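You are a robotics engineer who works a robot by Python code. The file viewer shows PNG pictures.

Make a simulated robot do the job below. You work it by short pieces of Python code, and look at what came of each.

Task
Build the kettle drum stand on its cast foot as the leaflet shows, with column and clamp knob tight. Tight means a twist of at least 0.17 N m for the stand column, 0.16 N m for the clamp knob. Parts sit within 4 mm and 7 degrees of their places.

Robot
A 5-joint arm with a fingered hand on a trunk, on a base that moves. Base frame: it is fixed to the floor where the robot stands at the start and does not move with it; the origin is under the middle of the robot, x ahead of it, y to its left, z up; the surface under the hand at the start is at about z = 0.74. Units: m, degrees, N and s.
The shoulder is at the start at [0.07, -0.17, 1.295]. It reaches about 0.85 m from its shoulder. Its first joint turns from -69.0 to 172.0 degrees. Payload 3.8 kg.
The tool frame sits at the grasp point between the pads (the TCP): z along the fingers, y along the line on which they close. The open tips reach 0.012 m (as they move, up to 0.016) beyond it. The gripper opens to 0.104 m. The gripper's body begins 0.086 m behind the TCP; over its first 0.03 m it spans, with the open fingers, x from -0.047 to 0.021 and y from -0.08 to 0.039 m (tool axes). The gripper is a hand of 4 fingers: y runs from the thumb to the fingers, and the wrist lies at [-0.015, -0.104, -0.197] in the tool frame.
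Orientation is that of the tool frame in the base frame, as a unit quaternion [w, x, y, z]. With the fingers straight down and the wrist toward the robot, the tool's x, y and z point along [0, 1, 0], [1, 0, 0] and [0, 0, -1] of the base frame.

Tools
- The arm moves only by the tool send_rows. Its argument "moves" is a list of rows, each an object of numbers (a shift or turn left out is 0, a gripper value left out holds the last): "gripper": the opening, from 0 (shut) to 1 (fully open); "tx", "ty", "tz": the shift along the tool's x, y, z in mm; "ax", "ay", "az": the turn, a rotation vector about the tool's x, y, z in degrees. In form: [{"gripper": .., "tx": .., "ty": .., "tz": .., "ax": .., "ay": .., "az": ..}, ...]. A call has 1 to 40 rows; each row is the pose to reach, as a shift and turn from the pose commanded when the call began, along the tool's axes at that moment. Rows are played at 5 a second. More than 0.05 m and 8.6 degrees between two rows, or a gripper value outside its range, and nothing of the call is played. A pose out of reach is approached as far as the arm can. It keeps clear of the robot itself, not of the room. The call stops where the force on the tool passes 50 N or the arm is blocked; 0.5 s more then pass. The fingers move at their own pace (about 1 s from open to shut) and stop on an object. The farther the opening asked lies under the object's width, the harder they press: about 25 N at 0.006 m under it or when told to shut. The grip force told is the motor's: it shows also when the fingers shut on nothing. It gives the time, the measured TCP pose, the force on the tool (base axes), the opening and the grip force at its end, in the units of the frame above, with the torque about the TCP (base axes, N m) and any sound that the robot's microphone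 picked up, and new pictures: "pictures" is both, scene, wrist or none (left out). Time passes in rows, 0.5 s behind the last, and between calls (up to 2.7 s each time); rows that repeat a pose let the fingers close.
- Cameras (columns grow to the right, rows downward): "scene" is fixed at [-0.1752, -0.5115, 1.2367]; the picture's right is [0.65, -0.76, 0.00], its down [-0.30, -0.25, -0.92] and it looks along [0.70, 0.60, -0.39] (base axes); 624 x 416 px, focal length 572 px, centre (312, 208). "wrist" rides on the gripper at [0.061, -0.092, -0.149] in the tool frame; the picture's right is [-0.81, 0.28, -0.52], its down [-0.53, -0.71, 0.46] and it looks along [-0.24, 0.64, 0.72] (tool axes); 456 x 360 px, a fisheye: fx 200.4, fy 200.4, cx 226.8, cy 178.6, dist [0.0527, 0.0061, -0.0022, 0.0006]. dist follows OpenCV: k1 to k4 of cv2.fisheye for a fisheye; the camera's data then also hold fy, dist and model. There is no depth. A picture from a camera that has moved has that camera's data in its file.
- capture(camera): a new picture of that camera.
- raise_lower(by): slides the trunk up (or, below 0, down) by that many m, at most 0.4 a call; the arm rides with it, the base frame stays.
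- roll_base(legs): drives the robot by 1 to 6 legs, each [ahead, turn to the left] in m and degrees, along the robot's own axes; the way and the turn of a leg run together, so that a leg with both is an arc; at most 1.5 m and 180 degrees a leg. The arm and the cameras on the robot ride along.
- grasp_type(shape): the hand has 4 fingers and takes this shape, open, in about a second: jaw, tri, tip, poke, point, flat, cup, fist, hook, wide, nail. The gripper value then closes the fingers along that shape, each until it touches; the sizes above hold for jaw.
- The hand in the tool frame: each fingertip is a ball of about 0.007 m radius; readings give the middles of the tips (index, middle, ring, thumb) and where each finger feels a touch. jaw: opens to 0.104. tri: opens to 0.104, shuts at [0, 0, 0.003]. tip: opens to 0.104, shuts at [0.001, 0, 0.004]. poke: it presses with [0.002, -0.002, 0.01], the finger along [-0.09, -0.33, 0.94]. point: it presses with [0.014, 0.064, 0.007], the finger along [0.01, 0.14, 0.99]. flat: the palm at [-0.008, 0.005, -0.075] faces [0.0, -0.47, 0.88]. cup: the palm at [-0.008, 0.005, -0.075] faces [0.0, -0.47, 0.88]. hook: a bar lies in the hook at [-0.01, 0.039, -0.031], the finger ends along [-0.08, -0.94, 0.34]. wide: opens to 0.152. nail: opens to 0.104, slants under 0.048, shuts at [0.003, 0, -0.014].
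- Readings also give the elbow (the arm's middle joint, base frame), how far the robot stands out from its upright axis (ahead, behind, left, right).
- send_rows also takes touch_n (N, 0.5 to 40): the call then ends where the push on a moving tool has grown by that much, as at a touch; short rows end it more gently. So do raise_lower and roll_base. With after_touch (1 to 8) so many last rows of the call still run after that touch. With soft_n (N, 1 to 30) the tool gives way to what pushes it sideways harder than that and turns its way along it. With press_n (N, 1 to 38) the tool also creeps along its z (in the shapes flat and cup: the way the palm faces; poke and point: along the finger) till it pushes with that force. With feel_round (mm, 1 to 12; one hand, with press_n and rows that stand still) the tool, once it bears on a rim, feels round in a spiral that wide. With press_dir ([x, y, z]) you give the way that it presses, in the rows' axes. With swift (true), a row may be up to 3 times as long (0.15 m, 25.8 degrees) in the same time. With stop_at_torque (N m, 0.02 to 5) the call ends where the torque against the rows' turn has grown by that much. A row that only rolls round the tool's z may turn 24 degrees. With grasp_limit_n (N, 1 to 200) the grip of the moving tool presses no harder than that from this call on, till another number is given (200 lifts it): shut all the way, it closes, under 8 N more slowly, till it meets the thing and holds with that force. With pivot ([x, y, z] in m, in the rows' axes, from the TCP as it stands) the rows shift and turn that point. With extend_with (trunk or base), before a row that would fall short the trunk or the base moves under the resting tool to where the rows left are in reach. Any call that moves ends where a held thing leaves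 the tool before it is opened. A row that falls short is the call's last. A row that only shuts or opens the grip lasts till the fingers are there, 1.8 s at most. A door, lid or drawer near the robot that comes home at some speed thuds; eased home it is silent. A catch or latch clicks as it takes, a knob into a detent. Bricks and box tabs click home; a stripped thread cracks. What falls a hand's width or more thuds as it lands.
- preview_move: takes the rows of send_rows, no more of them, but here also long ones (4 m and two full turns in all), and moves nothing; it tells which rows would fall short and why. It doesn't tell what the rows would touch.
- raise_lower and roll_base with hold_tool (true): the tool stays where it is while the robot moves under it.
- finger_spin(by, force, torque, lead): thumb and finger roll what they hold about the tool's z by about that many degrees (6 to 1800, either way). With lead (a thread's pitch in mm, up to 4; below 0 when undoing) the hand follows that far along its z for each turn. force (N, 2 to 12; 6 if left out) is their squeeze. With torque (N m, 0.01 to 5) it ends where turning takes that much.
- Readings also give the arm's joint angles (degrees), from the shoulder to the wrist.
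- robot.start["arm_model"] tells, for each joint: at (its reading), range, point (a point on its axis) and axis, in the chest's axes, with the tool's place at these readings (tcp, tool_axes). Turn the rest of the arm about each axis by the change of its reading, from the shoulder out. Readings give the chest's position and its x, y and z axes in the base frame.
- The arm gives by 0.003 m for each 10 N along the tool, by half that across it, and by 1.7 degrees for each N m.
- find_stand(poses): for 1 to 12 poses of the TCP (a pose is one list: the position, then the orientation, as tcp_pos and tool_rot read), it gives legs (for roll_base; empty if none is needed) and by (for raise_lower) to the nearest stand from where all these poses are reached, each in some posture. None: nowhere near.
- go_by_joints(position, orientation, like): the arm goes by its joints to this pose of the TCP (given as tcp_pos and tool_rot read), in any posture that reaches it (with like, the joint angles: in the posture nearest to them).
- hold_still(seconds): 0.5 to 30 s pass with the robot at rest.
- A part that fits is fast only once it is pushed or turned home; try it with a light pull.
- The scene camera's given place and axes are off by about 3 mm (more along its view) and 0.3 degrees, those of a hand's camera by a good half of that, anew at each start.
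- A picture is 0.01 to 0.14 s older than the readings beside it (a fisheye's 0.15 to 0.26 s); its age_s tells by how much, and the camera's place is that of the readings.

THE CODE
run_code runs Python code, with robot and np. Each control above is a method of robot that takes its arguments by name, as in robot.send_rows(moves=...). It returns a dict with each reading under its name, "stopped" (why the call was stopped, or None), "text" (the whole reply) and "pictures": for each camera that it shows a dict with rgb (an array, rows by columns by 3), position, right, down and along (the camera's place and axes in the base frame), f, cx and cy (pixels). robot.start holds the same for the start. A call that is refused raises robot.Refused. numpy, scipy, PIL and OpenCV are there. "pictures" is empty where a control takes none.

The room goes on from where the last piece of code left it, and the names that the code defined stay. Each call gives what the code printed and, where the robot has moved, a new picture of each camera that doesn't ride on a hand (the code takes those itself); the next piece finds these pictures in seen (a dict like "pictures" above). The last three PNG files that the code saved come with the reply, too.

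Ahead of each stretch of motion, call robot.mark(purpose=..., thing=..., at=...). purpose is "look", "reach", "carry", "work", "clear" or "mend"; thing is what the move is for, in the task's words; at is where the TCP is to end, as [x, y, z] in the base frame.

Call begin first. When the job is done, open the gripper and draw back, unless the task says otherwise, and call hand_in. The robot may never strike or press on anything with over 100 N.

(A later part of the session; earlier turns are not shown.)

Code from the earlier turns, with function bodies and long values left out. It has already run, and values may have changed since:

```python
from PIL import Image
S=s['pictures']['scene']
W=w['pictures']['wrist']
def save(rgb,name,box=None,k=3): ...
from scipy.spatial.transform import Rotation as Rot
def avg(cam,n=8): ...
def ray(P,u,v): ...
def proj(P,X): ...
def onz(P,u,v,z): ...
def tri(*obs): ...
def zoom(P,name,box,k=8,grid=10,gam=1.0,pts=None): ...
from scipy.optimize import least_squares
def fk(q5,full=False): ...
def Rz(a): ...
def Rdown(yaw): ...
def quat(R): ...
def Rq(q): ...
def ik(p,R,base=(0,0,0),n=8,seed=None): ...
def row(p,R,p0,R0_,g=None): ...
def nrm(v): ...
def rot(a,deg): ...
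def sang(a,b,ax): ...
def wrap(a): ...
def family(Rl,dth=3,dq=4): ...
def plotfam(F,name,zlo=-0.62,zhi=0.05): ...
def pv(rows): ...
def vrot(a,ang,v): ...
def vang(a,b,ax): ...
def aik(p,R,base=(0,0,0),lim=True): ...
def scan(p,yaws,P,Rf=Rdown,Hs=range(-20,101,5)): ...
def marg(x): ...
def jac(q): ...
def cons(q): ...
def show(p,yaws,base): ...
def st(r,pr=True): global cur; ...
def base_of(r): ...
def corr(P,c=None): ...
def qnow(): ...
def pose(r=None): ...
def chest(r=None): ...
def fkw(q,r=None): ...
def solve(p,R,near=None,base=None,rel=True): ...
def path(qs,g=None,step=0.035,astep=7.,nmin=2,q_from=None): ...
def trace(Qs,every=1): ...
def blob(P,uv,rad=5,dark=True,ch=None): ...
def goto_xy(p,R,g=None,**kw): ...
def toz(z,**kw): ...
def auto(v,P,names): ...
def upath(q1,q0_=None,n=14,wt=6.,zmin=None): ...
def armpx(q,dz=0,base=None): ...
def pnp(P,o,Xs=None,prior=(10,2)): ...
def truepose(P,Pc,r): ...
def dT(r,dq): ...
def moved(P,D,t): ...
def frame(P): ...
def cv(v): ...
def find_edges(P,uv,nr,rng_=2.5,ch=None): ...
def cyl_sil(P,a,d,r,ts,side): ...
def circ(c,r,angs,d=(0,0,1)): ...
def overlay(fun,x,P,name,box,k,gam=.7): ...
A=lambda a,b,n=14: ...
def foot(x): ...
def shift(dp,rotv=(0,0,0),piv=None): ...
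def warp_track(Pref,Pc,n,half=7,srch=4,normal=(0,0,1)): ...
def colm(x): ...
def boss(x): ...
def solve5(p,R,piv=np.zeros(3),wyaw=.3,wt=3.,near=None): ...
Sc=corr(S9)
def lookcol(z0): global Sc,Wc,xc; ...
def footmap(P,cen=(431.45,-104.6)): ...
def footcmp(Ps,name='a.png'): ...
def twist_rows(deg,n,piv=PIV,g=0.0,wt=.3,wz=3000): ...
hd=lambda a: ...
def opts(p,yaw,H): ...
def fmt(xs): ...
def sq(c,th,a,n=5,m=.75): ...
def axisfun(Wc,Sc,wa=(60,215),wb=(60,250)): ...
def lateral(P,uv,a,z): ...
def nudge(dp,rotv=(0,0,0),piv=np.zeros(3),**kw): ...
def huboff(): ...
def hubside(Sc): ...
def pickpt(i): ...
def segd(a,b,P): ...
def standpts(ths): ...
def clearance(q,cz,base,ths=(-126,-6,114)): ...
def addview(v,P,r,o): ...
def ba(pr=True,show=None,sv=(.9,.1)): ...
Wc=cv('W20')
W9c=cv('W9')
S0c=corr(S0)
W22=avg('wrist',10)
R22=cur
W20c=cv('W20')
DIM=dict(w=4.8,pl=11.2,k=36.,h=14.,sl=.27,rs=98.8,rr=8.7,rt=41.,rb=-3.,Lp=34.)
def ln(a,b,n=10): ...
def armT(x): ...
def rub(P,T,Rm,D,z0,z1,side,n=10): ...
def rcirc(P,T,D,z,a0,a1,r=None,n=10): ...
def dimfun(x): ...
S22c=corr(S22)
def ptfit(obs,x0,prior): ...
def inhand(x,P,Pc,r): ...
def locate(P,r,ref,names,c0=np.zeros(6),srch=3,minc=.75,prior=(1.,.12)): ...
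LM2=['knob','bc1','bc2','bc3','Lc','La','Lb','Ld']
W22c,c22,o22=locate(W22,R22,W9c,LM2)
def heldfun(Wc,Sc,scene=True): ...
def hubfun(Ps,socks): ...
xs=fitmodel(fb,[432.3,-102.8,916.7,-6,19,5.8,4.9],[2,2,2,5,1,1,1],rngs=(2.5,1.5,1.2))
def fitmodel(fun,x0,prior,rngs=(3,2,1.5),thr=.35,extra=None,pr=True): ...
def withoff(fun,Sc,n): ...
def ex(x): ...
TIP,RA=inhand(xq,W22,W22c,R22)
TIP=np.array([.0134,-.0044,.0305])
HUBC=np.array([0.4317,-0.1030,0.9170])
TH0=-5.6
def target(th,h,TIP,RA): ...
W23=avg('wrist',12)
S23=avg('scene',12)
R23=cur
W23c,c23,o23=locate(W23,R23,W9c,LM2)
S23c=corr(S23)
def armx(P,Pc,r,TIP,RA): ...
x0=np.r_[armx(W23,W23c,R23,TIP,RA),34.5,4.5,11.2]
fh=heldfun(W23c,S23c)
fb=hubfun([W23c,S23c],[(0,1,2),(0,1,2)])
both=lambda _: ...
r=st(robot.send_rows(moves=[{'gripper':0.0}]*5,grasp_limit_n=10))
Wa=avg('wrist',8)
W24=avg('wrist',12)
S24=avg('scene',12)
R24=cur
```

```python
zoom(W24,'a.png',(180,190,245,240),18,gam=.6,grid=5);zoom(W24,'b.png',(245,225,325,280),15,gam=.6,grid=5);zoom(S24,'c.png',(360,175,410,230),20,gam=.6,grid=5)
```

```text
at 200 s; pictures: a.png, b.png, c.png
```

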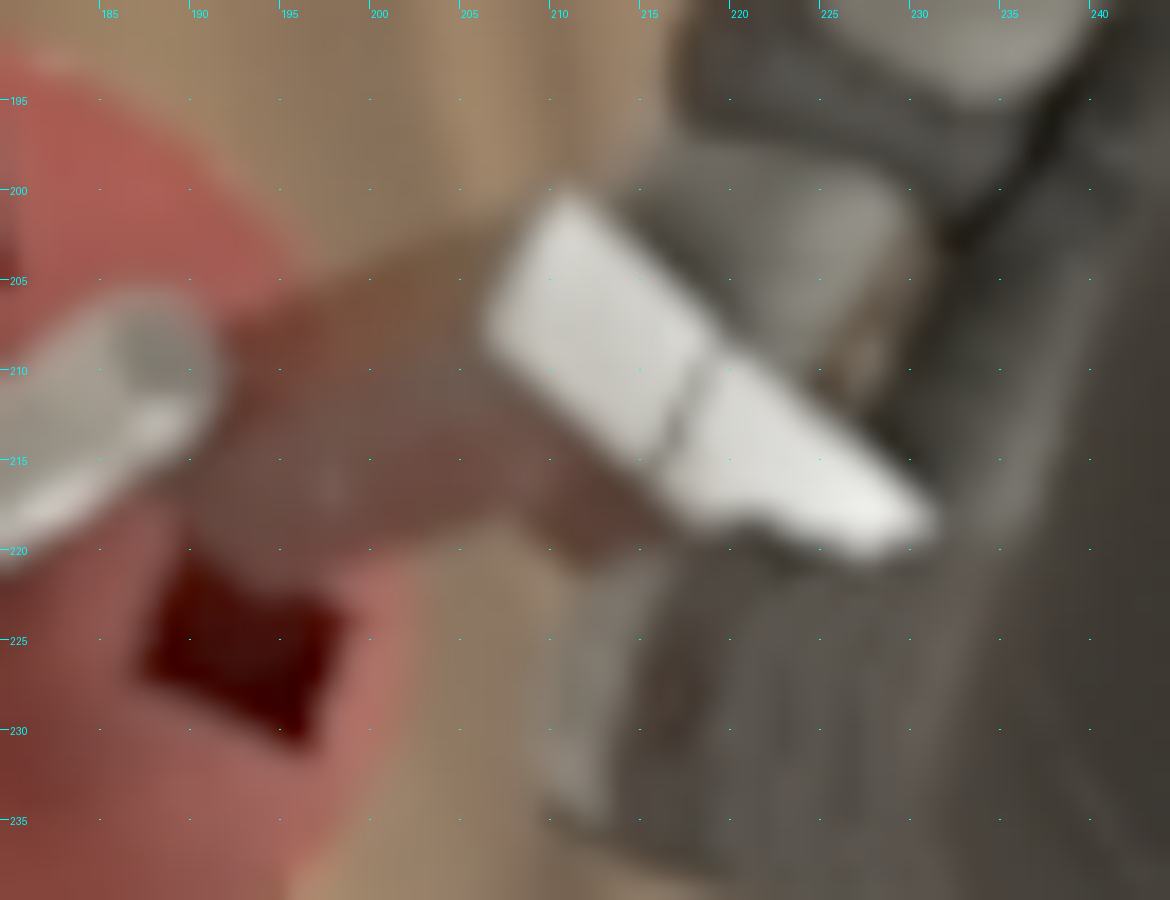

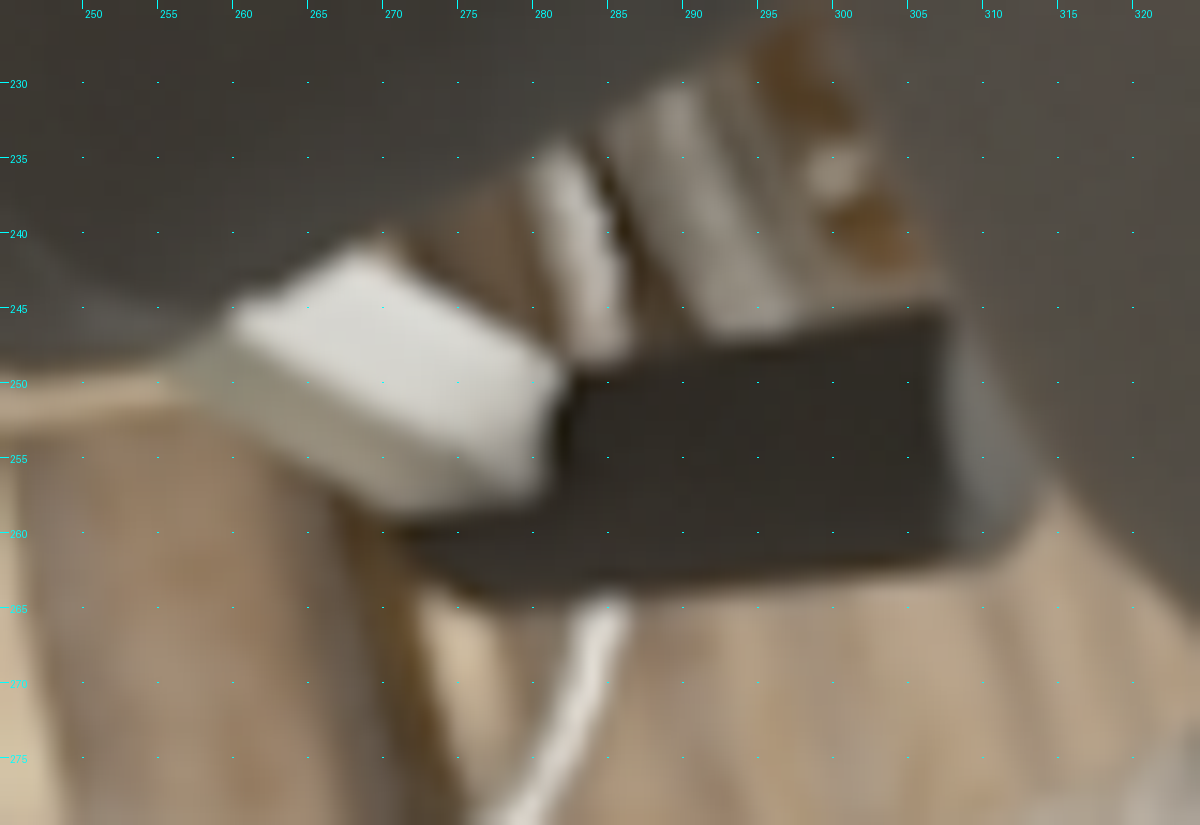

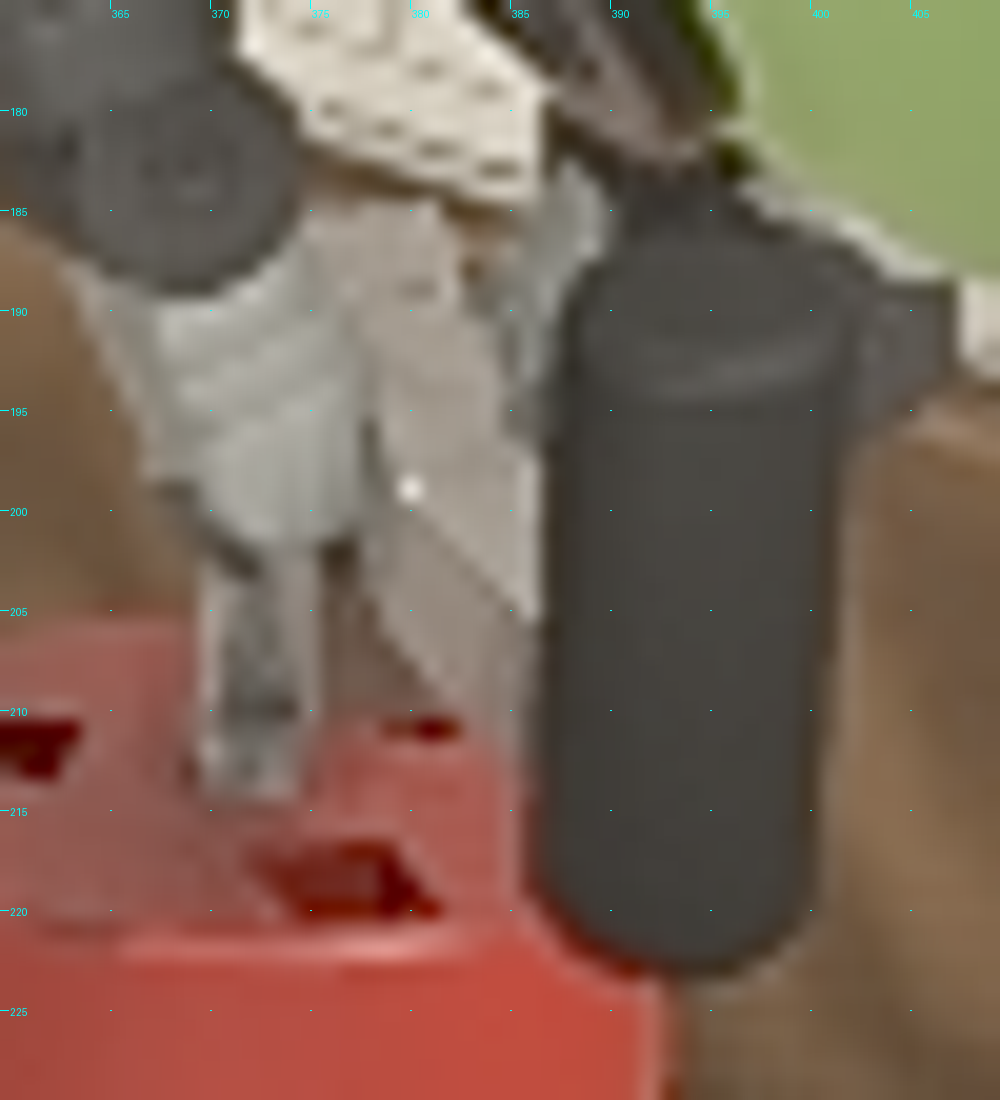

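```python
def zs(s): return (s-DIM['k'])*DIM['sl']-1
def wedges(Wc,T,Rm,D=DIM):
    w=4.6;pl=11.3;L=-D['Lp']
    return [(Wc,T(ln([1,5,0],[22,5,0]))),(Wc,T(ln([1,-5,0],[13,-5,0],7))),(Wc,T(ln([0,-3.5,0],[0,3.5,0],5))),(Wc,T(ln([12,-3.5,0],[12,3.5,0],5))),
      (Wc,T(ln([0,w,-22],[0,w,-4],8))),(Wc,T(ln([pl,-w,L+2],[pl,-w,-15],8))),(Wc,T(ln([4,-w,L],[pl-1.5,-w,L],5))),
      (Wc,T(ln([76,5,zs(76)],[87,5,zs(87)],6))),(Wc,T(ln([72,-5,zs(72)],[85,-5,zs(85)],6))),(Wc,T(ln([72,-5,zs(72)-12],[87,-5,zs(87)-12],6))),
      rub(Wc,T,Rm,D,20,36,1,8),rub(Wc,T,Rm,D,6,36,-1)]
def sedges(Sc,T,Rm,D=DIM):
    v=np.degrees(np.arctan2(*(Rm.T@(Sc['position']-T([97,0,20])))[[1,0]]))
    return [rub(Sc,T,Rm,D,6,38,1),rub(Sc,T,Rm,D,6,32,-1),rcirc(Sc,T,D,D['rb'],v-55,v+55),rcirc(Sc,T,D,D['rt'],v-50,v+50,r=7.5)]
def trackfun(Wc,Sc):
    def fun(x):
        T,Rm=armT(x); return wedges(Wc,T,Rm)+(sedges(Sc,T,Rm) if Sc else [])
    return fun
def ptfit(obs,x0,prior):
    def f(x):
        T,Rm=armT(x); return np.concatenate([(proj(P,T(pt))-uv)/s for P,pt,uv,s in obs]+[(x-x0)/prior])
    s=least_squares(f,x0,loss='soft_l1'); print('pts',s.x.round(2),s.fun[:-6].round(1)); return s.x
def report(x,P,Pc,r,th=None):
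    global TIP,RA
    pt,Rt,_=truepose(P,Pc,r);T,Rm=armT(x); tipw=T([5.7,0,-DIM['Lp']]); TIP=Rt.T@(tipw-pt); RA=Rt.T@Rm
    print('tip in tool',(TIP*1000).round(1),'out',RA[:,0].round(3),'up',RA[:,2].round(3),'| tip world',(tipw*1000).round(1),'hdg/pitch/roll',x[3:6].round(1)); return tipw
W24c,c24,o24=locate(W24,R24,W9c,LM2); S24c=corr(S24)
obs=[(W24c,[0,5,0],(210.8,199.4),.5),(W24c,[0,-5,0],(206,208.4),.5),(W24c,[12,5,0],(219.3,208),.5),(W24c,[12,-5,0],(216,215.8),.5),(W24c,[11.3,-4.6,-34.5],(194.3,222.6),.5),(W24c,[11.3,-5,-12],(207.5,218),1),
 (W24c,[97.2,0,43.5],(311,253.3),1),(W24c,[90,5,zs(90)],(282.3,249.3),1),(W24c,[90,-5,zs(90)],(280,257.7),1),(S24c,[97.2,0,43.5],(394.8,190.6),.5),(S24c,[97.2,0,1.4],(393,219.3),.5),(S24c,[35,-5,0],(380,198.8),.7),(S24c,[0,5,0],(381.5,184.7),.7)]
xp=ptfit(obs,x0[:6],np.array([10,10,10,20,20,20]))
fh=trackfun(W24c,S24c); x24=fitmodel(fh,xp,[2,2,2,3,3,3],rngs=(2,1.5,1.2),thr=.15); report(x24,W24,W24c,R24)
overlay(fh,x24,W24c,'a.png',(180,190,330,275),9);overlay(fh,x24,S24c,'b.png',(360,175,410,230),14)
Wac=dict(W24c,rgb=Wa['rgb']); print(fitmodel(trackfun(Wac,None),x24,[.7,.7,.7,3,3,3],rngs=(2,1.5,1.2),thr=.15,pr=False).round(1),fitmodel(trackfun(W24c,None),x24,[.7,.7,.7,3,3,3],rngs=(2,1.5,1.2),thr=.15,pr=False).round(1))
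```

```text
landmarks ['bc1', 'bc2', 'bc3', 'Lc', 'La', 'Lb', 'Ld'] res 0.11 0.3 true-read [-0.1  0.1  1.4] [ 0.01 -0.07 -0.02]
pts [ 428.56 -113.13  961.8  -134.43   -6.26    1.77] [-0.5  0.2  0.2 -0.7  1.4 -0.6 -0.1  1.   1.   0.1  0.   0.6 -1.8 -0.9 -0.8 -0.6 -0.3 -0.5 -0.5 -0.9 -0.1  3.8 -1.5 -1.3 -0.2  0.6]
fit [ 426.77 -110.32  965.91 -132.4    -8.74    2.82] sd [0.24 0.41 0.6  0.29 0.34 0.3 ] res [(10, 0.2), (7, -0.2), (5, -0.6), (4, -0.1), (7, -0.1), (7, -0.0), (5, 0.4), (6, -0.3), (6, -0.2), (5, -0.1), (8, 0.5), (6, 0.8), (10, 0.3), (10, 0.1), (10, -0.9), (10, 0.5)]
tip in tool [23.6 -1.9 25.8] out [-0.975 -0.044  0.219] up [-0.218 -0.026 -0.976] | tip world [ 427.8 -111.8  931. ] hdg/pitch/roll [-132.4   -8.7    2.8]
[ 427.2 -110.1  965.9 -133.5   -7.2    2. ] [ 427.3 -110.1  965.8 -133.6   -7.1    2. ]
at 200 s; pictures: a.png, b.png
```

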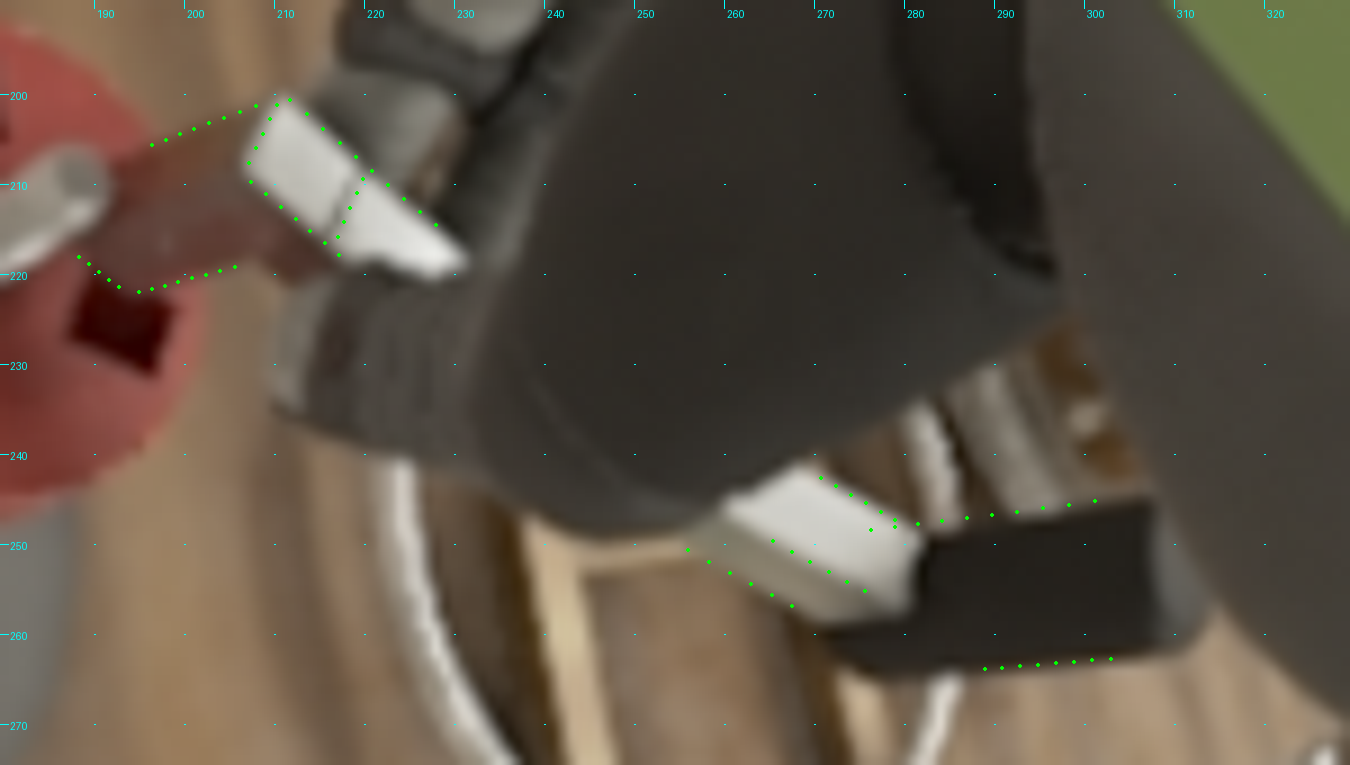

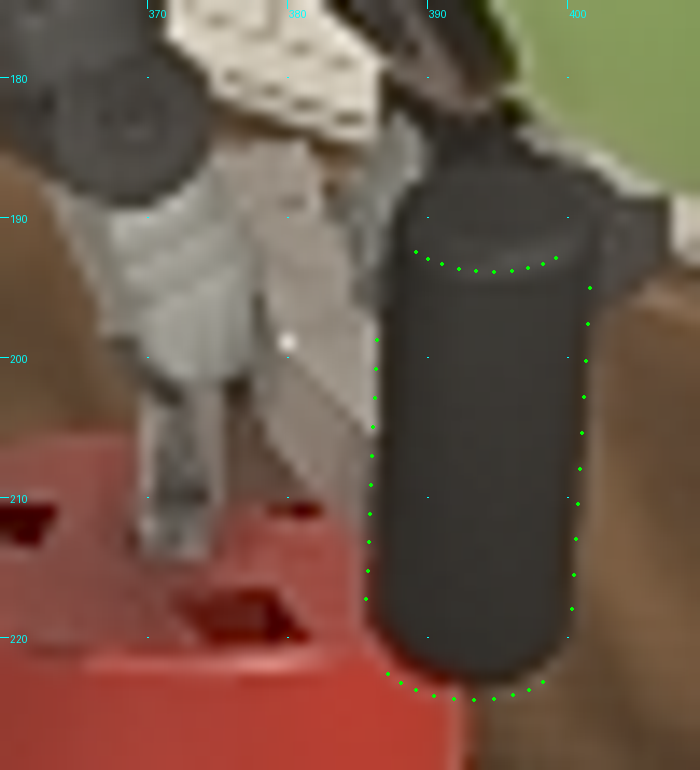

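```python
DK=['w','k','h','sl','rs','rr','rt','rb','Lp','pw','pl','z0']
DIM.update(pw=4.6,pl=11.3,z0=-1.,rs=99.)
def ZS(D): return lambda s:(s-D['k'])*D['sl']+D['z0']
def wedges(Wc,T,Rm,D=None,v22=False):
    D=D or DIM;w=D['pw'];pl=D['pl'];L=-D['Lp'];b=D['w'];zs=ZS(D)
    o=[(Wc,T(ln([1,-b,0],[11,-b,0],7))),(Wc,T(ln([0,w,-22],[0,w,-4],8))),(Wc,T(ln([pl,-w,L+2],[pl,-w,-15],8))),(Wc,T(ln([4,-w,L],[pl-1.5,-w,L],5))),(Wc,T(ln([79,-b,zs(79)-D['h']],[88,-b,zs(88)-D['h']],6)))]
    if v22: return o+[(Wc,T(ln([0,-w+1.5,L],[0,w-1.5,L],5))),(Wc,T(ln([0,-w,L+2],[0,-w,-3]))),rub(Wc,T,Rm,D,19,28,1,6),rub(Wc,T,Rm,D,19,27,-1,6)]
    return o+[(Wc,T(ln([1,b,0],[22,b,0]))),(Wc,T(ln([0,-3.5,0],[0,3.5,0],5))),(Wc,T(ln([76,b,zs(76)],[87,b,zs(87)],6))),(Wc,T(ln([72,-b,zs(72)],[85,-b,zs(85)],6))),
      rub(Wc,T,Rm,D,6,36,1,10),rub(Wc,T,Rm,D,21,36,-1,8),rcirc(Wc,T,D,D['rt'],140,220,r=D['rr']-.8,n=6)]
def sedges(Sc,T,Rm,D=None):
    D=D or DIM; v=np.degrees(np.arctan2(*(Rm.T@(Sc['position']-T([97,0,20])))[[1,0]]))
    return [rub(Sc,T,Rm,D,6,38,1),rub(Sc,T,Rm,D,6,32,-1),rcirc(Sc,T,D,D['rb'],v-50,v+50,r=D['rr']-1.5)]
def joint(x):
    D=dict(zip(DK,x[24:]));zs=ZS(D);w=D['w'];o=[]
    for j in(0,1):
        T,Rm=armT(x[6*j:6*j+6])
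        o+=[(W20c,T(ln([1,sg*w,0],[34,sg*w,0]))) for sg in(1,-1)]+[(W20c,T(ln([40,sg*w,zs(40)],[85,sg*w,zs(85)]))) for sg in(1,-1)]+[(W20c,T(ln([s,-3,0],[s,3,0],5))) for s in(0,D['k'])]
        o+=[rub(W20c,T,Rm,D,20,37,sg) for sg in((1,-1) if j else (-1,))]+sedges(S0c,T,Rm,D)+[rcirc(S0c,T,D,D['rt'],70,190,r=D['rr']-1.5),rcirc(W20c,T,D,D['rt'],-60,60,r=D['rr']-.8)]
        for P in(cv('W2'),cv('W1')):
            o+=[(P,T(ln([1,sg*w,0],[34,sg*w,0]))) for sg in(1,-1)]+[(P,T(ln([0,-3,0],[0,3,0],5)))]
        if j==0:
            o+=[(S0c,T(ln([1,sg*w,0],[34,sg*w,0]))) for sg in(1,-1)]+[(S0c,T(ln([40,sg*w,zs(40)],[75,sg*w,zs(75)]))) for sg in(1,-1)]
            o+=[(S0c,T(ln([14,-w,-D['h']],[34,-w,-D['h']]))),(S0c,T(ln([40,-w,zs(40)-D['h']],[82,-w,zs(82)-D['h']])))]
    T,Rm=armT(x[12:18]);L=-D['Lp'];pw=D['pw'];pl=D['pl'];Sc=S22c
    o+=wedges(W22c,T,Rm,D,True)+sedges(Sc,T,Rm,D)+[rcirc(Sc,T,D,D['rt'],100,220,r=D['rr']-1.5),(Sc,T(ln([40,-w,zs(40)-D['h']],[70,-w,zs(70)-D['h']]))),(Sc,T(ln([pl,pw,L+2],[pl,pw,-17],6))),(Sc,T(ln([pl,-pw,L+2],[pl,-pw,-19],6))),(Sc,T(ln([pl,-3,L],[pl,3,L],4)))]
    T,Rm=armT(x[18:24]);Sc=S24c
    o+=wedges(W24c,T,Rm,D)+sedges(Sc,T,Rm,D)+[(Sc,T(ln([0,-3,0],[0,3,0],5))),(Sc,T(ln([38,-w,zs(38)],[62,-w,zs(62)],8))),(Sc,T(ln([2,w,0],[14,w,0],5)))]
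    return o
_cv={k:cv(k) for k in('W1','W2')}; cv_=cv; cv=lambda k:_cv[k] if k in _cv else cv_(k)
x0j=np.r_[412.6,171,781,-99.5,0,0,461.9,162.8,781,-99.5,0,0,538.6,-62,994.4,-115.5,-3.8,-1.7,428.5,-113,962,-134,-6.5,2,[DIM[k] for k in DK]]
xj=fitmodel(joint,x0j,[2,2,2,2,1.5,1]*2+[2,2,2,3,3,3]*2+[.5,2,1,.1,3,1,3,3,2,.5,1,1],rngs=(2.5,2,1.5,1.2),thr=.15)
DIM.update(zip(DK,xj[24:])); print({k:round(float(v),2) for k,v in DIM.items()})
report(xj[12:18],W22,W22c,R22); report(xj[18:24],W24,W24c,R24)
overlay(joint,xj,W24c,'a.png',(180,190,330,275),9);overlay(joint,xj,S24c,'b.png',(360,175,410,230),14);overlay(joint,xj,W22c,'c.png',(180,190,330,275),9)
```

```text
fit [ 412.84  171.42  780.78  -99.61   -3.     -0.24  462.06  163.45  781.03  -99.48   -2.98   -0.52  537.24  -62.38  994.86 -115.55   -5.6    -1.36  428.09 -112.84  962.6  -134.32   -8.33    1.4
    5.17   36.21   11.85    0.32   96.81    8.64   47.5     5.03   35.01    4.67   11.36    0.5 ] sd [0.08 0.12 0.18 0.14 0.32 0.39 0.09 0.13 0.24 0.14 0.32 0.39 0.18 0.16 0.32 0.21 0.27 0.41 0.13 0.16 0.21 0.15 0.29 0.33 0.03 0.17 0.18 0.01 0.19 0.04 0.39 0.41 0.33 0.11 0.17 0.26] res [(10, 0.1), (10, -0.0), (10, -0.0), (8, 0.1), (5, 0.7), (5, 0.0), (10, -0.1), (10, 0.0), (10, -0.3), (10, 0.1), (7, 0.4), (10, -0.2), (10, 0.1), (10, -0.1), (5, 0.1), (10, -0.2), (10, -0.2), (5, 0.1), (10, 0.0), (9, 0.2), (10, -0.0), (10, -0.1), (10, -0.1), (8, -0.0), (10, -0.2), (10, 0.1), (10, 0.0), (10, 0.1), (5, 0.7), (5, -0.0), (10, -0.2), (10, -0.1), (10, -0.1), (10, -0.3), (10, 0.2), (10, 0.1), (10, -0.2), (10, 0.1), (10, -0.1), (5, -0.3), (10, -0.2), (10, -0.0), (5, 0.6), (7, 0.3), (8, -0.1), (8, -0.1), (5, 0.2), (6, 0.1), (5, 0.1), (9, -0.4), (6, 0.4), (6, 0.4), (10, 0.5), (10, 0.3), (10, -0.1), (10, 0.1), (10, -0.0), (5, -0.2), (6, 0.2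), (4, -0.2), (7, -0.1), (7, -0.2), (7, -0.0), (5, 0.1), (6, 0.0), (10, 0.2), (5, -0.3), (6, 0.1), (6, 0.1), (10, 0.1), (8, 0.4), (6, -0.1), (10, 0.2), (10, 0.1), (10, -0.1), (5, -0.1), (8, -0.3), (5, -0.0)]
{'w': 5.17, 'pl': 11.36, 'k': 36.21, 'h': 11.85, 'sl': 0.32, 'rs': 96.81, 'rr': 8.64, 'rt': 47.5, 'rb': 5.03, 'Lp': 35.01, 'pw': 4.67, 'z0': 0.5}
tip in tool [13.8 -4.3 30.4] out [-0.993  0.067  0.098] up [-0.097  0.029 -0.995] | tip world [535.5 -64.1 959.5] hdg/pitch/roll [-115.6   -5.6   -1.4]
tip in tool [22.6 -0.3 29.8] out [-0.974 -0.077  0.211] up [-0.211 -0.006 -0.977] | tip world [ 428.3 -113.8  927.1] hdg/pitch/roll [-134.3   -8.3    1.4]
at 200 s; pictures: a.png, b.png, c.png
```

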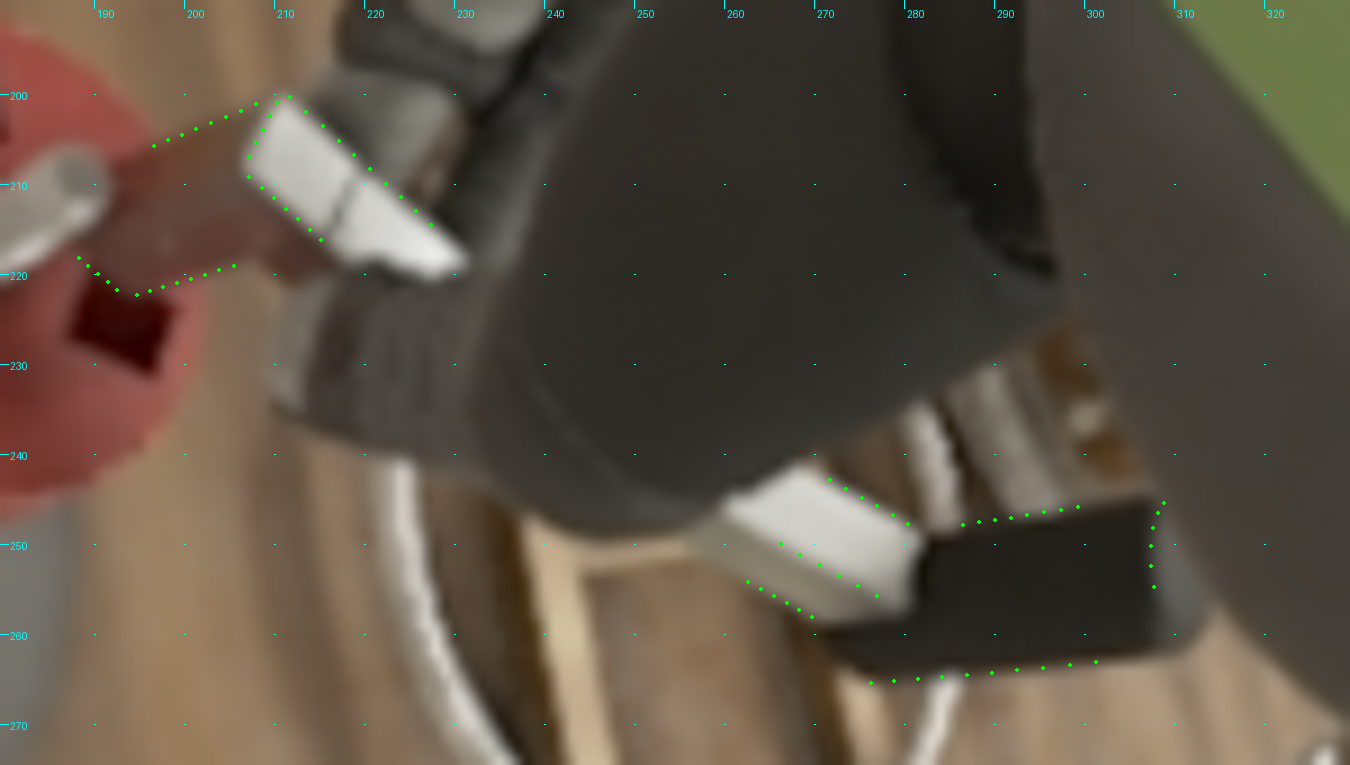

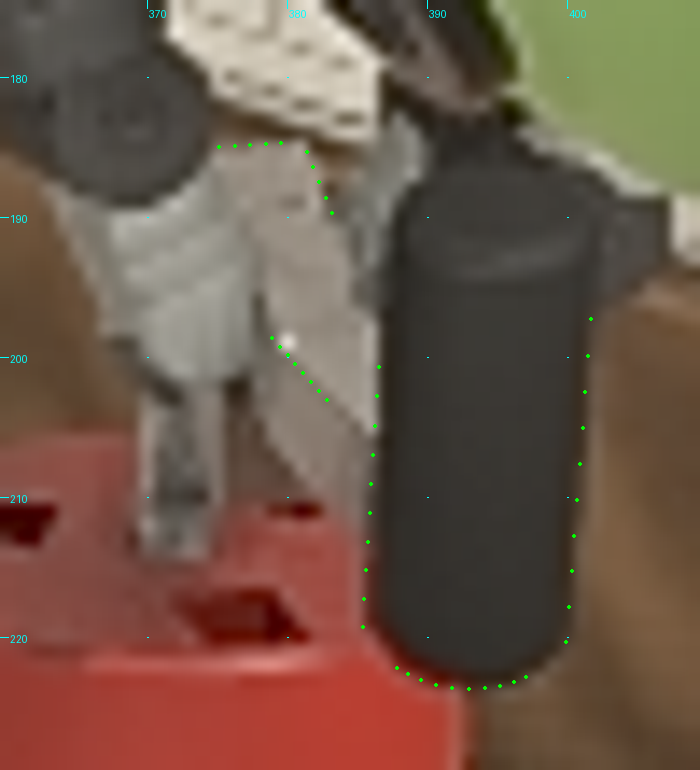

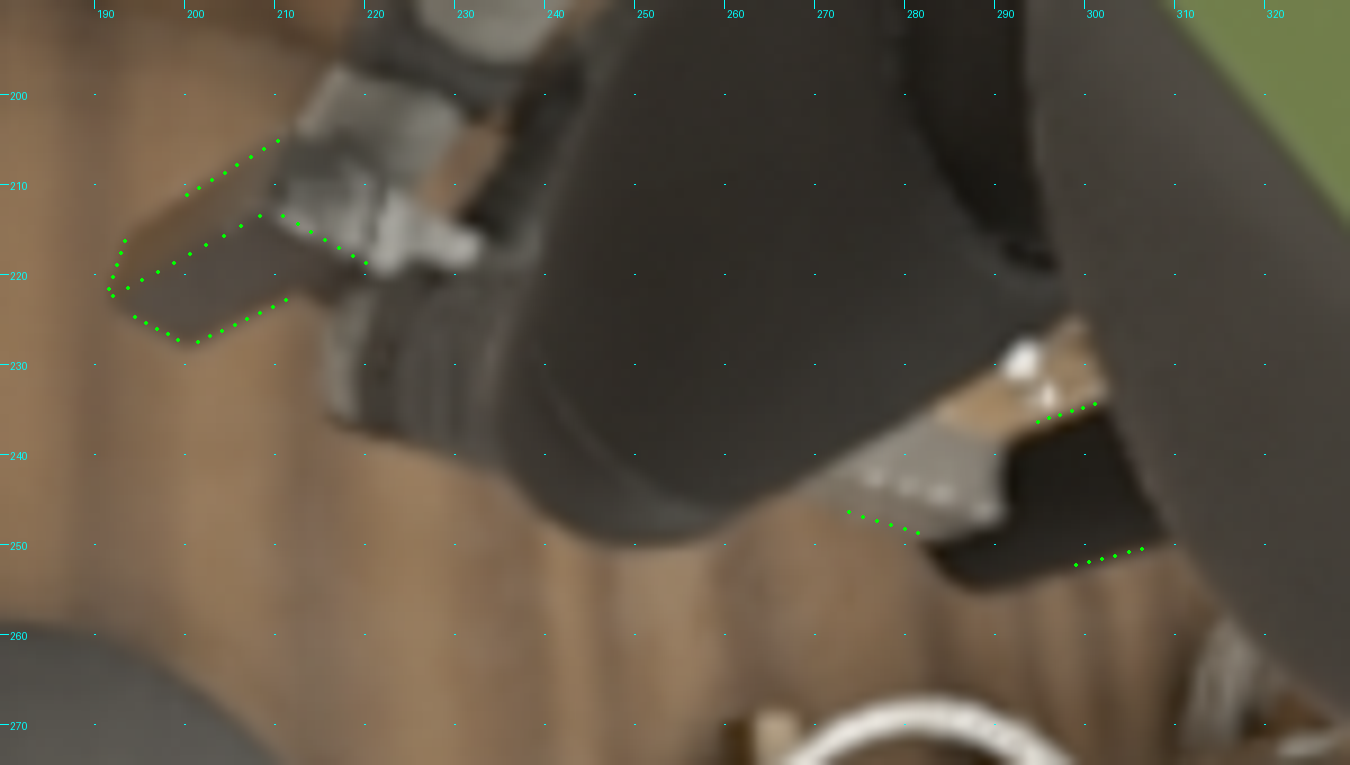

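```python
def target(th,h,TIP,RA,pitch=0.):
    Rt=Rz(th)@Rot.from_euler('y',-pitch,degrees=True).as_matrix()@RA.T; u,_,vt=np.linalg.svd(Rt); Rt=u@vt
    return HUBC+hd(th)*0.01905+[0,0,h]-Rt@TIP,Rt
fb=hubfun([W24c,S24c],[(0,1),(1,2)]); xs=fitmodel(fb,np.r_[HUBC*1000,TH0,19.05,5.8,4.8],[2,2,2,5,.2,.5,.5],rngs=(2,1.5,1.2))
HUBC=xs[:3]/1000; TH0=xs[3]
pt,Rt,_=truepose(W24,W24c,R24); OFF=pose()[0]-pt
for pitch in(-2,-3,-4,-5):
    pT,RT=target(TH0-120,0.006,TIP,RA,pitch)
    q,dz=solve(pT+OFF,RT); print(pitch,pT.round(4),q.round(1),round(dz,4),cons(q).round(2))
```

```text
fit [ 431.4  -103.38  916.95   -5.74   19.02    6.05    4.78] sd [0.1  0.1  0.12 0.26 0.09 0.08 0.08] res [(5, 0.0), (5, 0.1), (5, 0.1), (5, 0.0), (5, -0.1), (5, -0.3), (5, -0.3), (5, -0.2), (5, -0.0), (5, -0.1), (5, 0.2), (5, 0.3), (5, 0.4), (5, 0.5), (5, 0.2), (5, 0.1)]
-2 [ 0.4118 -0.1335  0.9563] [ -16.4   39.3  118.1 -104.4   82.4] 0.0134 [-0.34 -0.79  0.51  7.17 -0.58  0.38]
-3 [ 0.4115 -0.134   0.956 ] [ -17.3   39.5  118.  -102.8   83.6] 0.017 [-0.33 -0.79  0.52  7.24 -0.42  0.4 ]
-4 [ 0.4111 -0.1345  0.9557] [ -18.2   39.6  118.  -101.2   84.8] 0.0203 [-0.31 -0.79  0.53  7.3  -0.25  0.42]
-5 [ 0.4108 -0.1349  0.9554] [-19.1  39.8 117.9 -99.7  86. ] 0.0232 [-0.29 -0.79  0.54  7.35 -0.08  0.44]
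at 200 s; pictures: none, as the robot has not moved
```

```python
robot.mark(purpose='carry',thing='first stand arm',at=[0.412,-0.133,0.930])
pT,RT=target(TH0-120,0.006,TIP,RA,-1.5); q,dz=solve(pT+OFF,RT)
rows,Qs=path(q,nmin=3)
for qq in Qs:
    p_,R_=fkw(qq); t=p_+R_@TIP+[0,0,dz]; print((t*1000).round(1))
st(robot.raise_lower(by=round(dz,4)))
st(robot.send_rows(moves=rows+[rows[-1]])); print(cur['fingertips'])
```

```text
[ 428.7 -114.2  934.7]
[ 426.  -115.7  929.4]
[ 423.3 -117.5  924.3]
[ 422.  -118.5  921.8]
t 201.1 stop None | tcp [0.4147, -0.1281, 0.9677] yaw -40.1 zaxis [-0.021 -0.074 -0.997] | F [-0.3, 0.4, -0.6] T [0.03, 0.02, 0.02] | w 0.0054 9.9 | q [-16.1, 40.1, 0.0, 120.8, 0.0, -107.8, 93.3] chest [-0.102, -0.0431, 1.4038]
    {'touch': [[0.0099, 0.0029, 0.0031], [-0.0096, 0.0032, 0.0041], None, [-0.0001, -0.007, 0.0034]]}
t 202.6 stop None | tcp [0.4125, -0.1324, 0.9542] yaw -31.5 zaxis [-0.101 -0.154 -0.983] | F [0.5, -0.2, -1.0] T [0.0, -0.03, -0.02] | w 0.0063 10.2 | q [-16.0, 39.2, 0.0, 118.4, 0.0, -105.2, 82.0] chest [-0.1018, -0.0431, 1.4037]
    {'touch': [[0.0079, 0.003, 0.0036], [-0.0095, 0.0033, 0.0041], None, [0.0, -0.007, 0.0036]], "joints allow a turn about the tool's z of": [0.0, 0.0]}
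[[0.0082, 0.0084, 0.0028], [-0.0093, 0.0078, 0.0043], [-0.025, -0.0046, -0.0656], [0.0001, -0.0124, 0.003]]
at 203 s; pictures: scene
```

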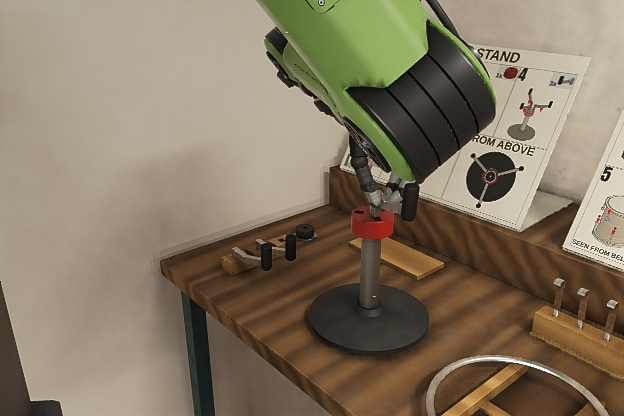

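```python
def armx(P,Pc,r,TIP,RA):
    pt,Rt,_=truepose(P,Pc,r); Rm=Rt@RA; u,_,vt=np.linalg.svd(Rm);Rm=u@vt; e=Rot.from_matrix(Rm).as_euler('ZYX',degrees=True)
    return np.r_[(pt+Rt@TIP)*1000-Rm@[5.7,0,-DIM['Lp']],e[0],-e[1],e[2]]
def lookarm(k,socks=[(0,1),(1,)],scene=True,names=LM2,ref=None,rngs=(3,2,1.5,1.2),boxw=(150,185,320,280),boxs=(340,160,430,245)):
    global W,S,Wc,Sc,xa_,OFF,xs
    W=avg('wrist',12);S=avg('scene',12); Wc,c,o=locate(W,cur,ref or W9c,names); Sc=corr(S)
    fb=hubfun([Wc,Sc],socks); xs=fitmodel(fb,np.r_[HUBC*1000,TH0,19.03,6.0,4.8],[1,1,.5,5,.1,.3,.3],rngs=(2,1.5,1.2))
    fh=trackfun(Wc,Sc if scene else None); xa_=fitmodel(fh,armx(W,Wc,cur,TIP,RA),[1.5,1.5,1.5,3,3,3],rngs=rngs,thr=.15)
    tip=report(xa_,W,Wc,cur); OFF=pose()[0]-truepose(W,Wc,cur)[0]; th=xs[3]+120*k
    d=tip*1000-(xs[:3]+hd(th)*xs[4]); print('tip - socket',d.round(1),'radial %.1f tang %.1f'%(d@hd(th),d@hd(th+90)),'heading err %.1f'%wrap(xa_[3]-th))
    both=lambda _:fh(xa_)+fb(xs); overlay(both,None,Wc,'a.png',boxw,8);overlay(both,None,Sc,'b.png',boxs,11); return d
d=lookarm(-1)
```

```text
landmarks ['bc1', 'bc2', 'bc3', 'Lc', 'La', 'Lb', 'Ld'] res 0.09 0.4 true-read [ 0.7  0.5 -0.1] [ 0.01 -0.01  0.09]
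fit [ 430.7  -103.23  916.98   -5.91   18.96    5.91    4.84] sd [0.11 0.11 0.16 0.29 0.08 0.08 0.08] res [(5, -0.1), (5, 0.1), (5, -0.0), (5, 0.0), (5, 0.1), (5, 0.0), (5, -0.2), (5, -0.1), (5, -0.2), (5, -0.3), (5, 0.5), (5, 0.4)]
fit [ 421.56 -116.47  955.95 -123.67   -1.79   -2.23] sd [0.25 0.37 0.56 0.27 0.36 0.3 ] res [(7, -0.2), (8, -0.2), (8, 0.0), (5, 0.2), (6, -0.1), (10, 0.2), (4, -0.1), (6, 0.3), (6, 0.9), (10, -0.1), (8, 0.2), (4, -0.1), (10, 0.3), (9, 0.1), (10, -0.3)]
tip in tool [18.9 -2.3 30.3] out [-0.976 -0.039  0.215] up [-0.216  0.032 -0.976] | tip world [ 417.9 -119.5  920.8] hdg/pitch/roll [-123.7   -1.8   -2.2]
tip - socket [-1.7 -1.   3.8] radial 1.8 tang -0.8 heading err 2.2
at 203 s; pictures: a.png, b.png
```

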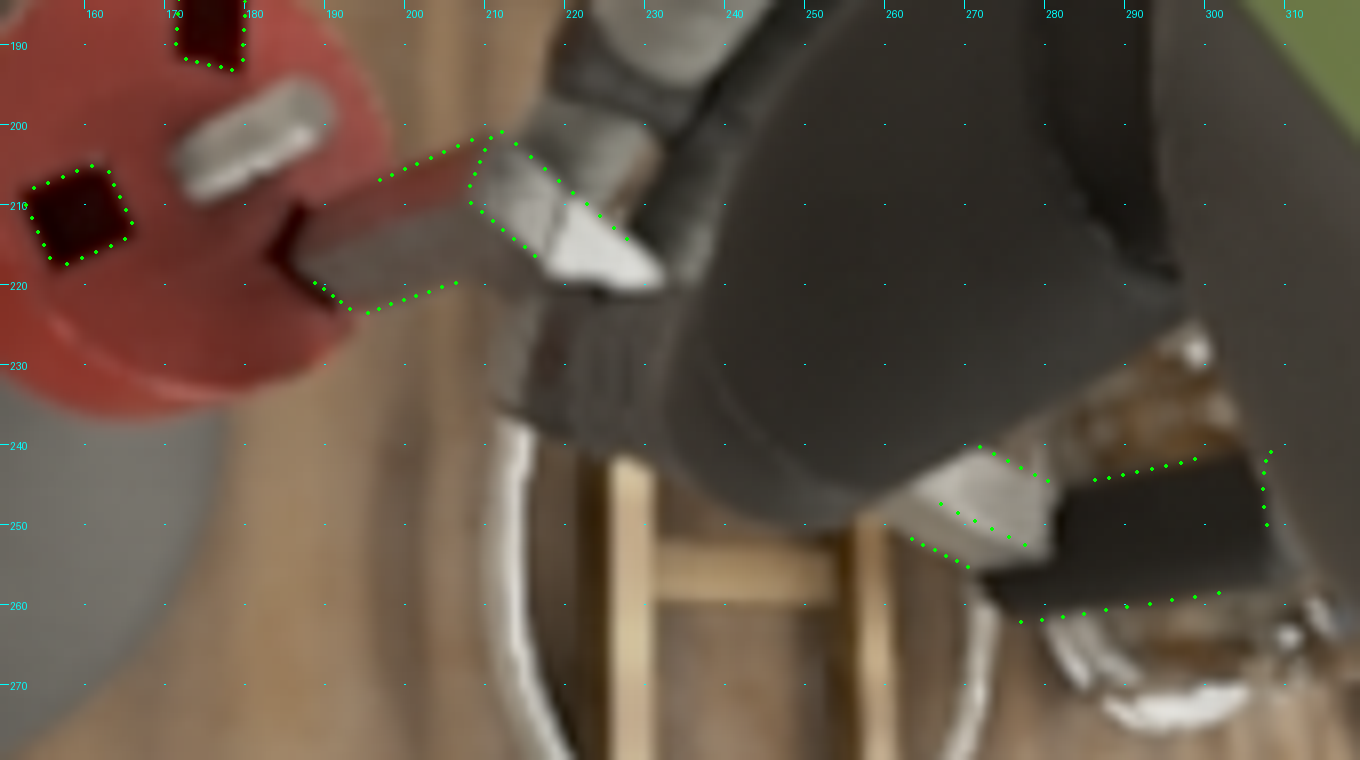

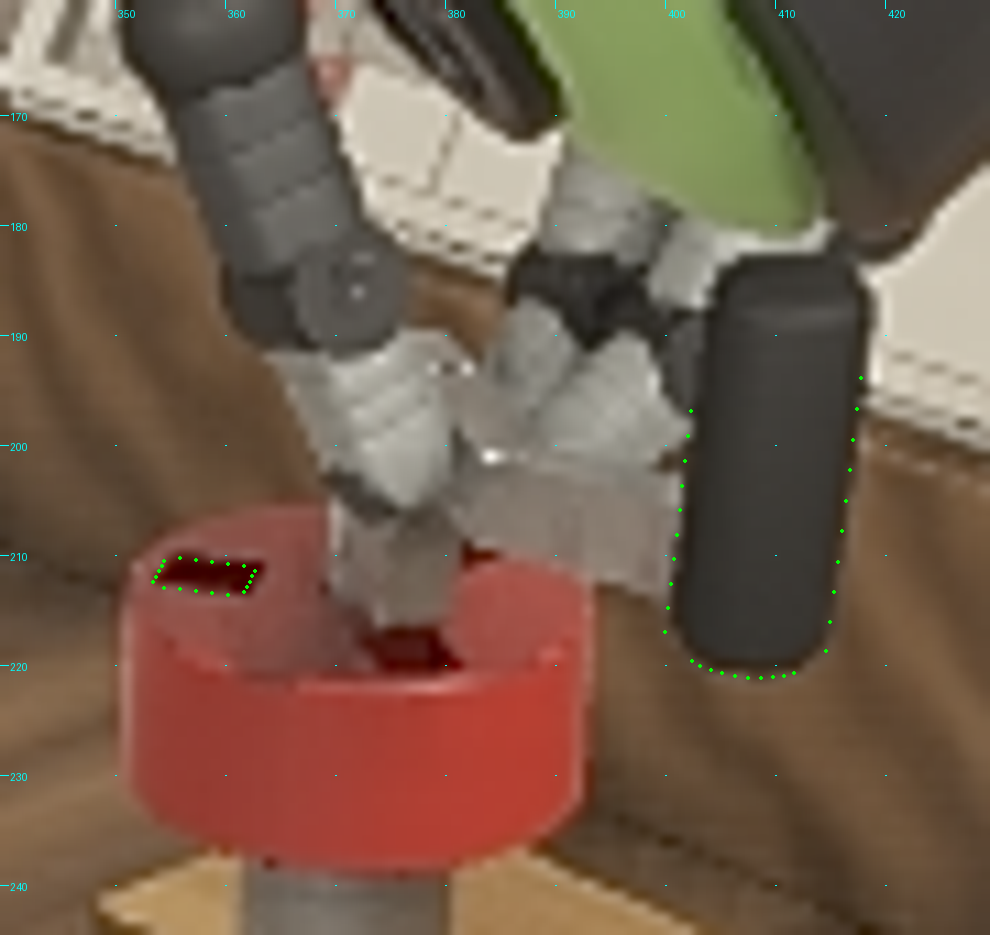

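```python
def pegS(Sc,T,D=None):
    D=D or DIM;pw=D['pw'];pl=D['pl'];L=-D['Lp']
    return [(Sc,T(ln([pl,pw,L+1.5],[pl,pw,-25],6))),(Sc,T(ln([pl,-3.5,L],[pl,3.5,L],6)),(0,1,0)),(Sc,T(ln([40,-5.17,ZS(D)(40)-12],[78,-5.17,ZS(D)(78)-12],10)))]
def fun(x):
    T,Rm=armT(x);D=DIM;L=-D['Lp'];w=D['pw']
    return wedges(Wc,T,Rm)+[(Wc,T(ln([0,-3,L],[0,3,L],5)),(0,1,0))]+sedges(Sc,T,Rm)+pegS(Sc,T)
xa_=fitmodel(fun,xa_,[2,2,2,3,3,3],rngs=(2,1.5,1.2),thr=.15); tip=report(xa_,W,Wc,cur)
th=xs[3]-120; sock=xs[:3]+hd(th)*xs[4]; print(tip*1000-sock)
fb=hubfun([Wc,Sc],[(0,1,2),(1,2)]); both=lambda _:fun(xa_)+fb(xs)
overlay(both,None,Wc,'a.png',(172,192,222,235),22,.6);overlay(both,None,Sc,'b.png',(362,195,402,228),26,.6)
```

```text
fit [ 420.5  -114.82  958.62 -122.52   -3.36   -1.79] sd [0.13 0.13 0.18 0.15 0.13 0.29] res [(7, -0.3), (8, -0.1), (8, 0.1), (5, -0.1), (6, 0.1), (10, 0.3), (5, -0.7), (6, 0.3), (6, 0.9), (10, 0.1), (8, 0.2), (3, -0.1), (5, -0.3), (10, 0.5), (10, 0.3), (10, -0.2), (3, 1.1), (6, -0.1), (10, -0.4)]
tip in tool [20.2 -3.7 27.5] out [-0.97  -0.019  0.241] up [-0.242  0.025 -0.97 ] | tip world [ 417.6 -117.3  923.4] hdg/pitch/roll [-122.5   -3.4   -1.8]
[-1.95501011  1.28652138  6.37768478]
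at 203 s; pictures: a.png, b.png
```

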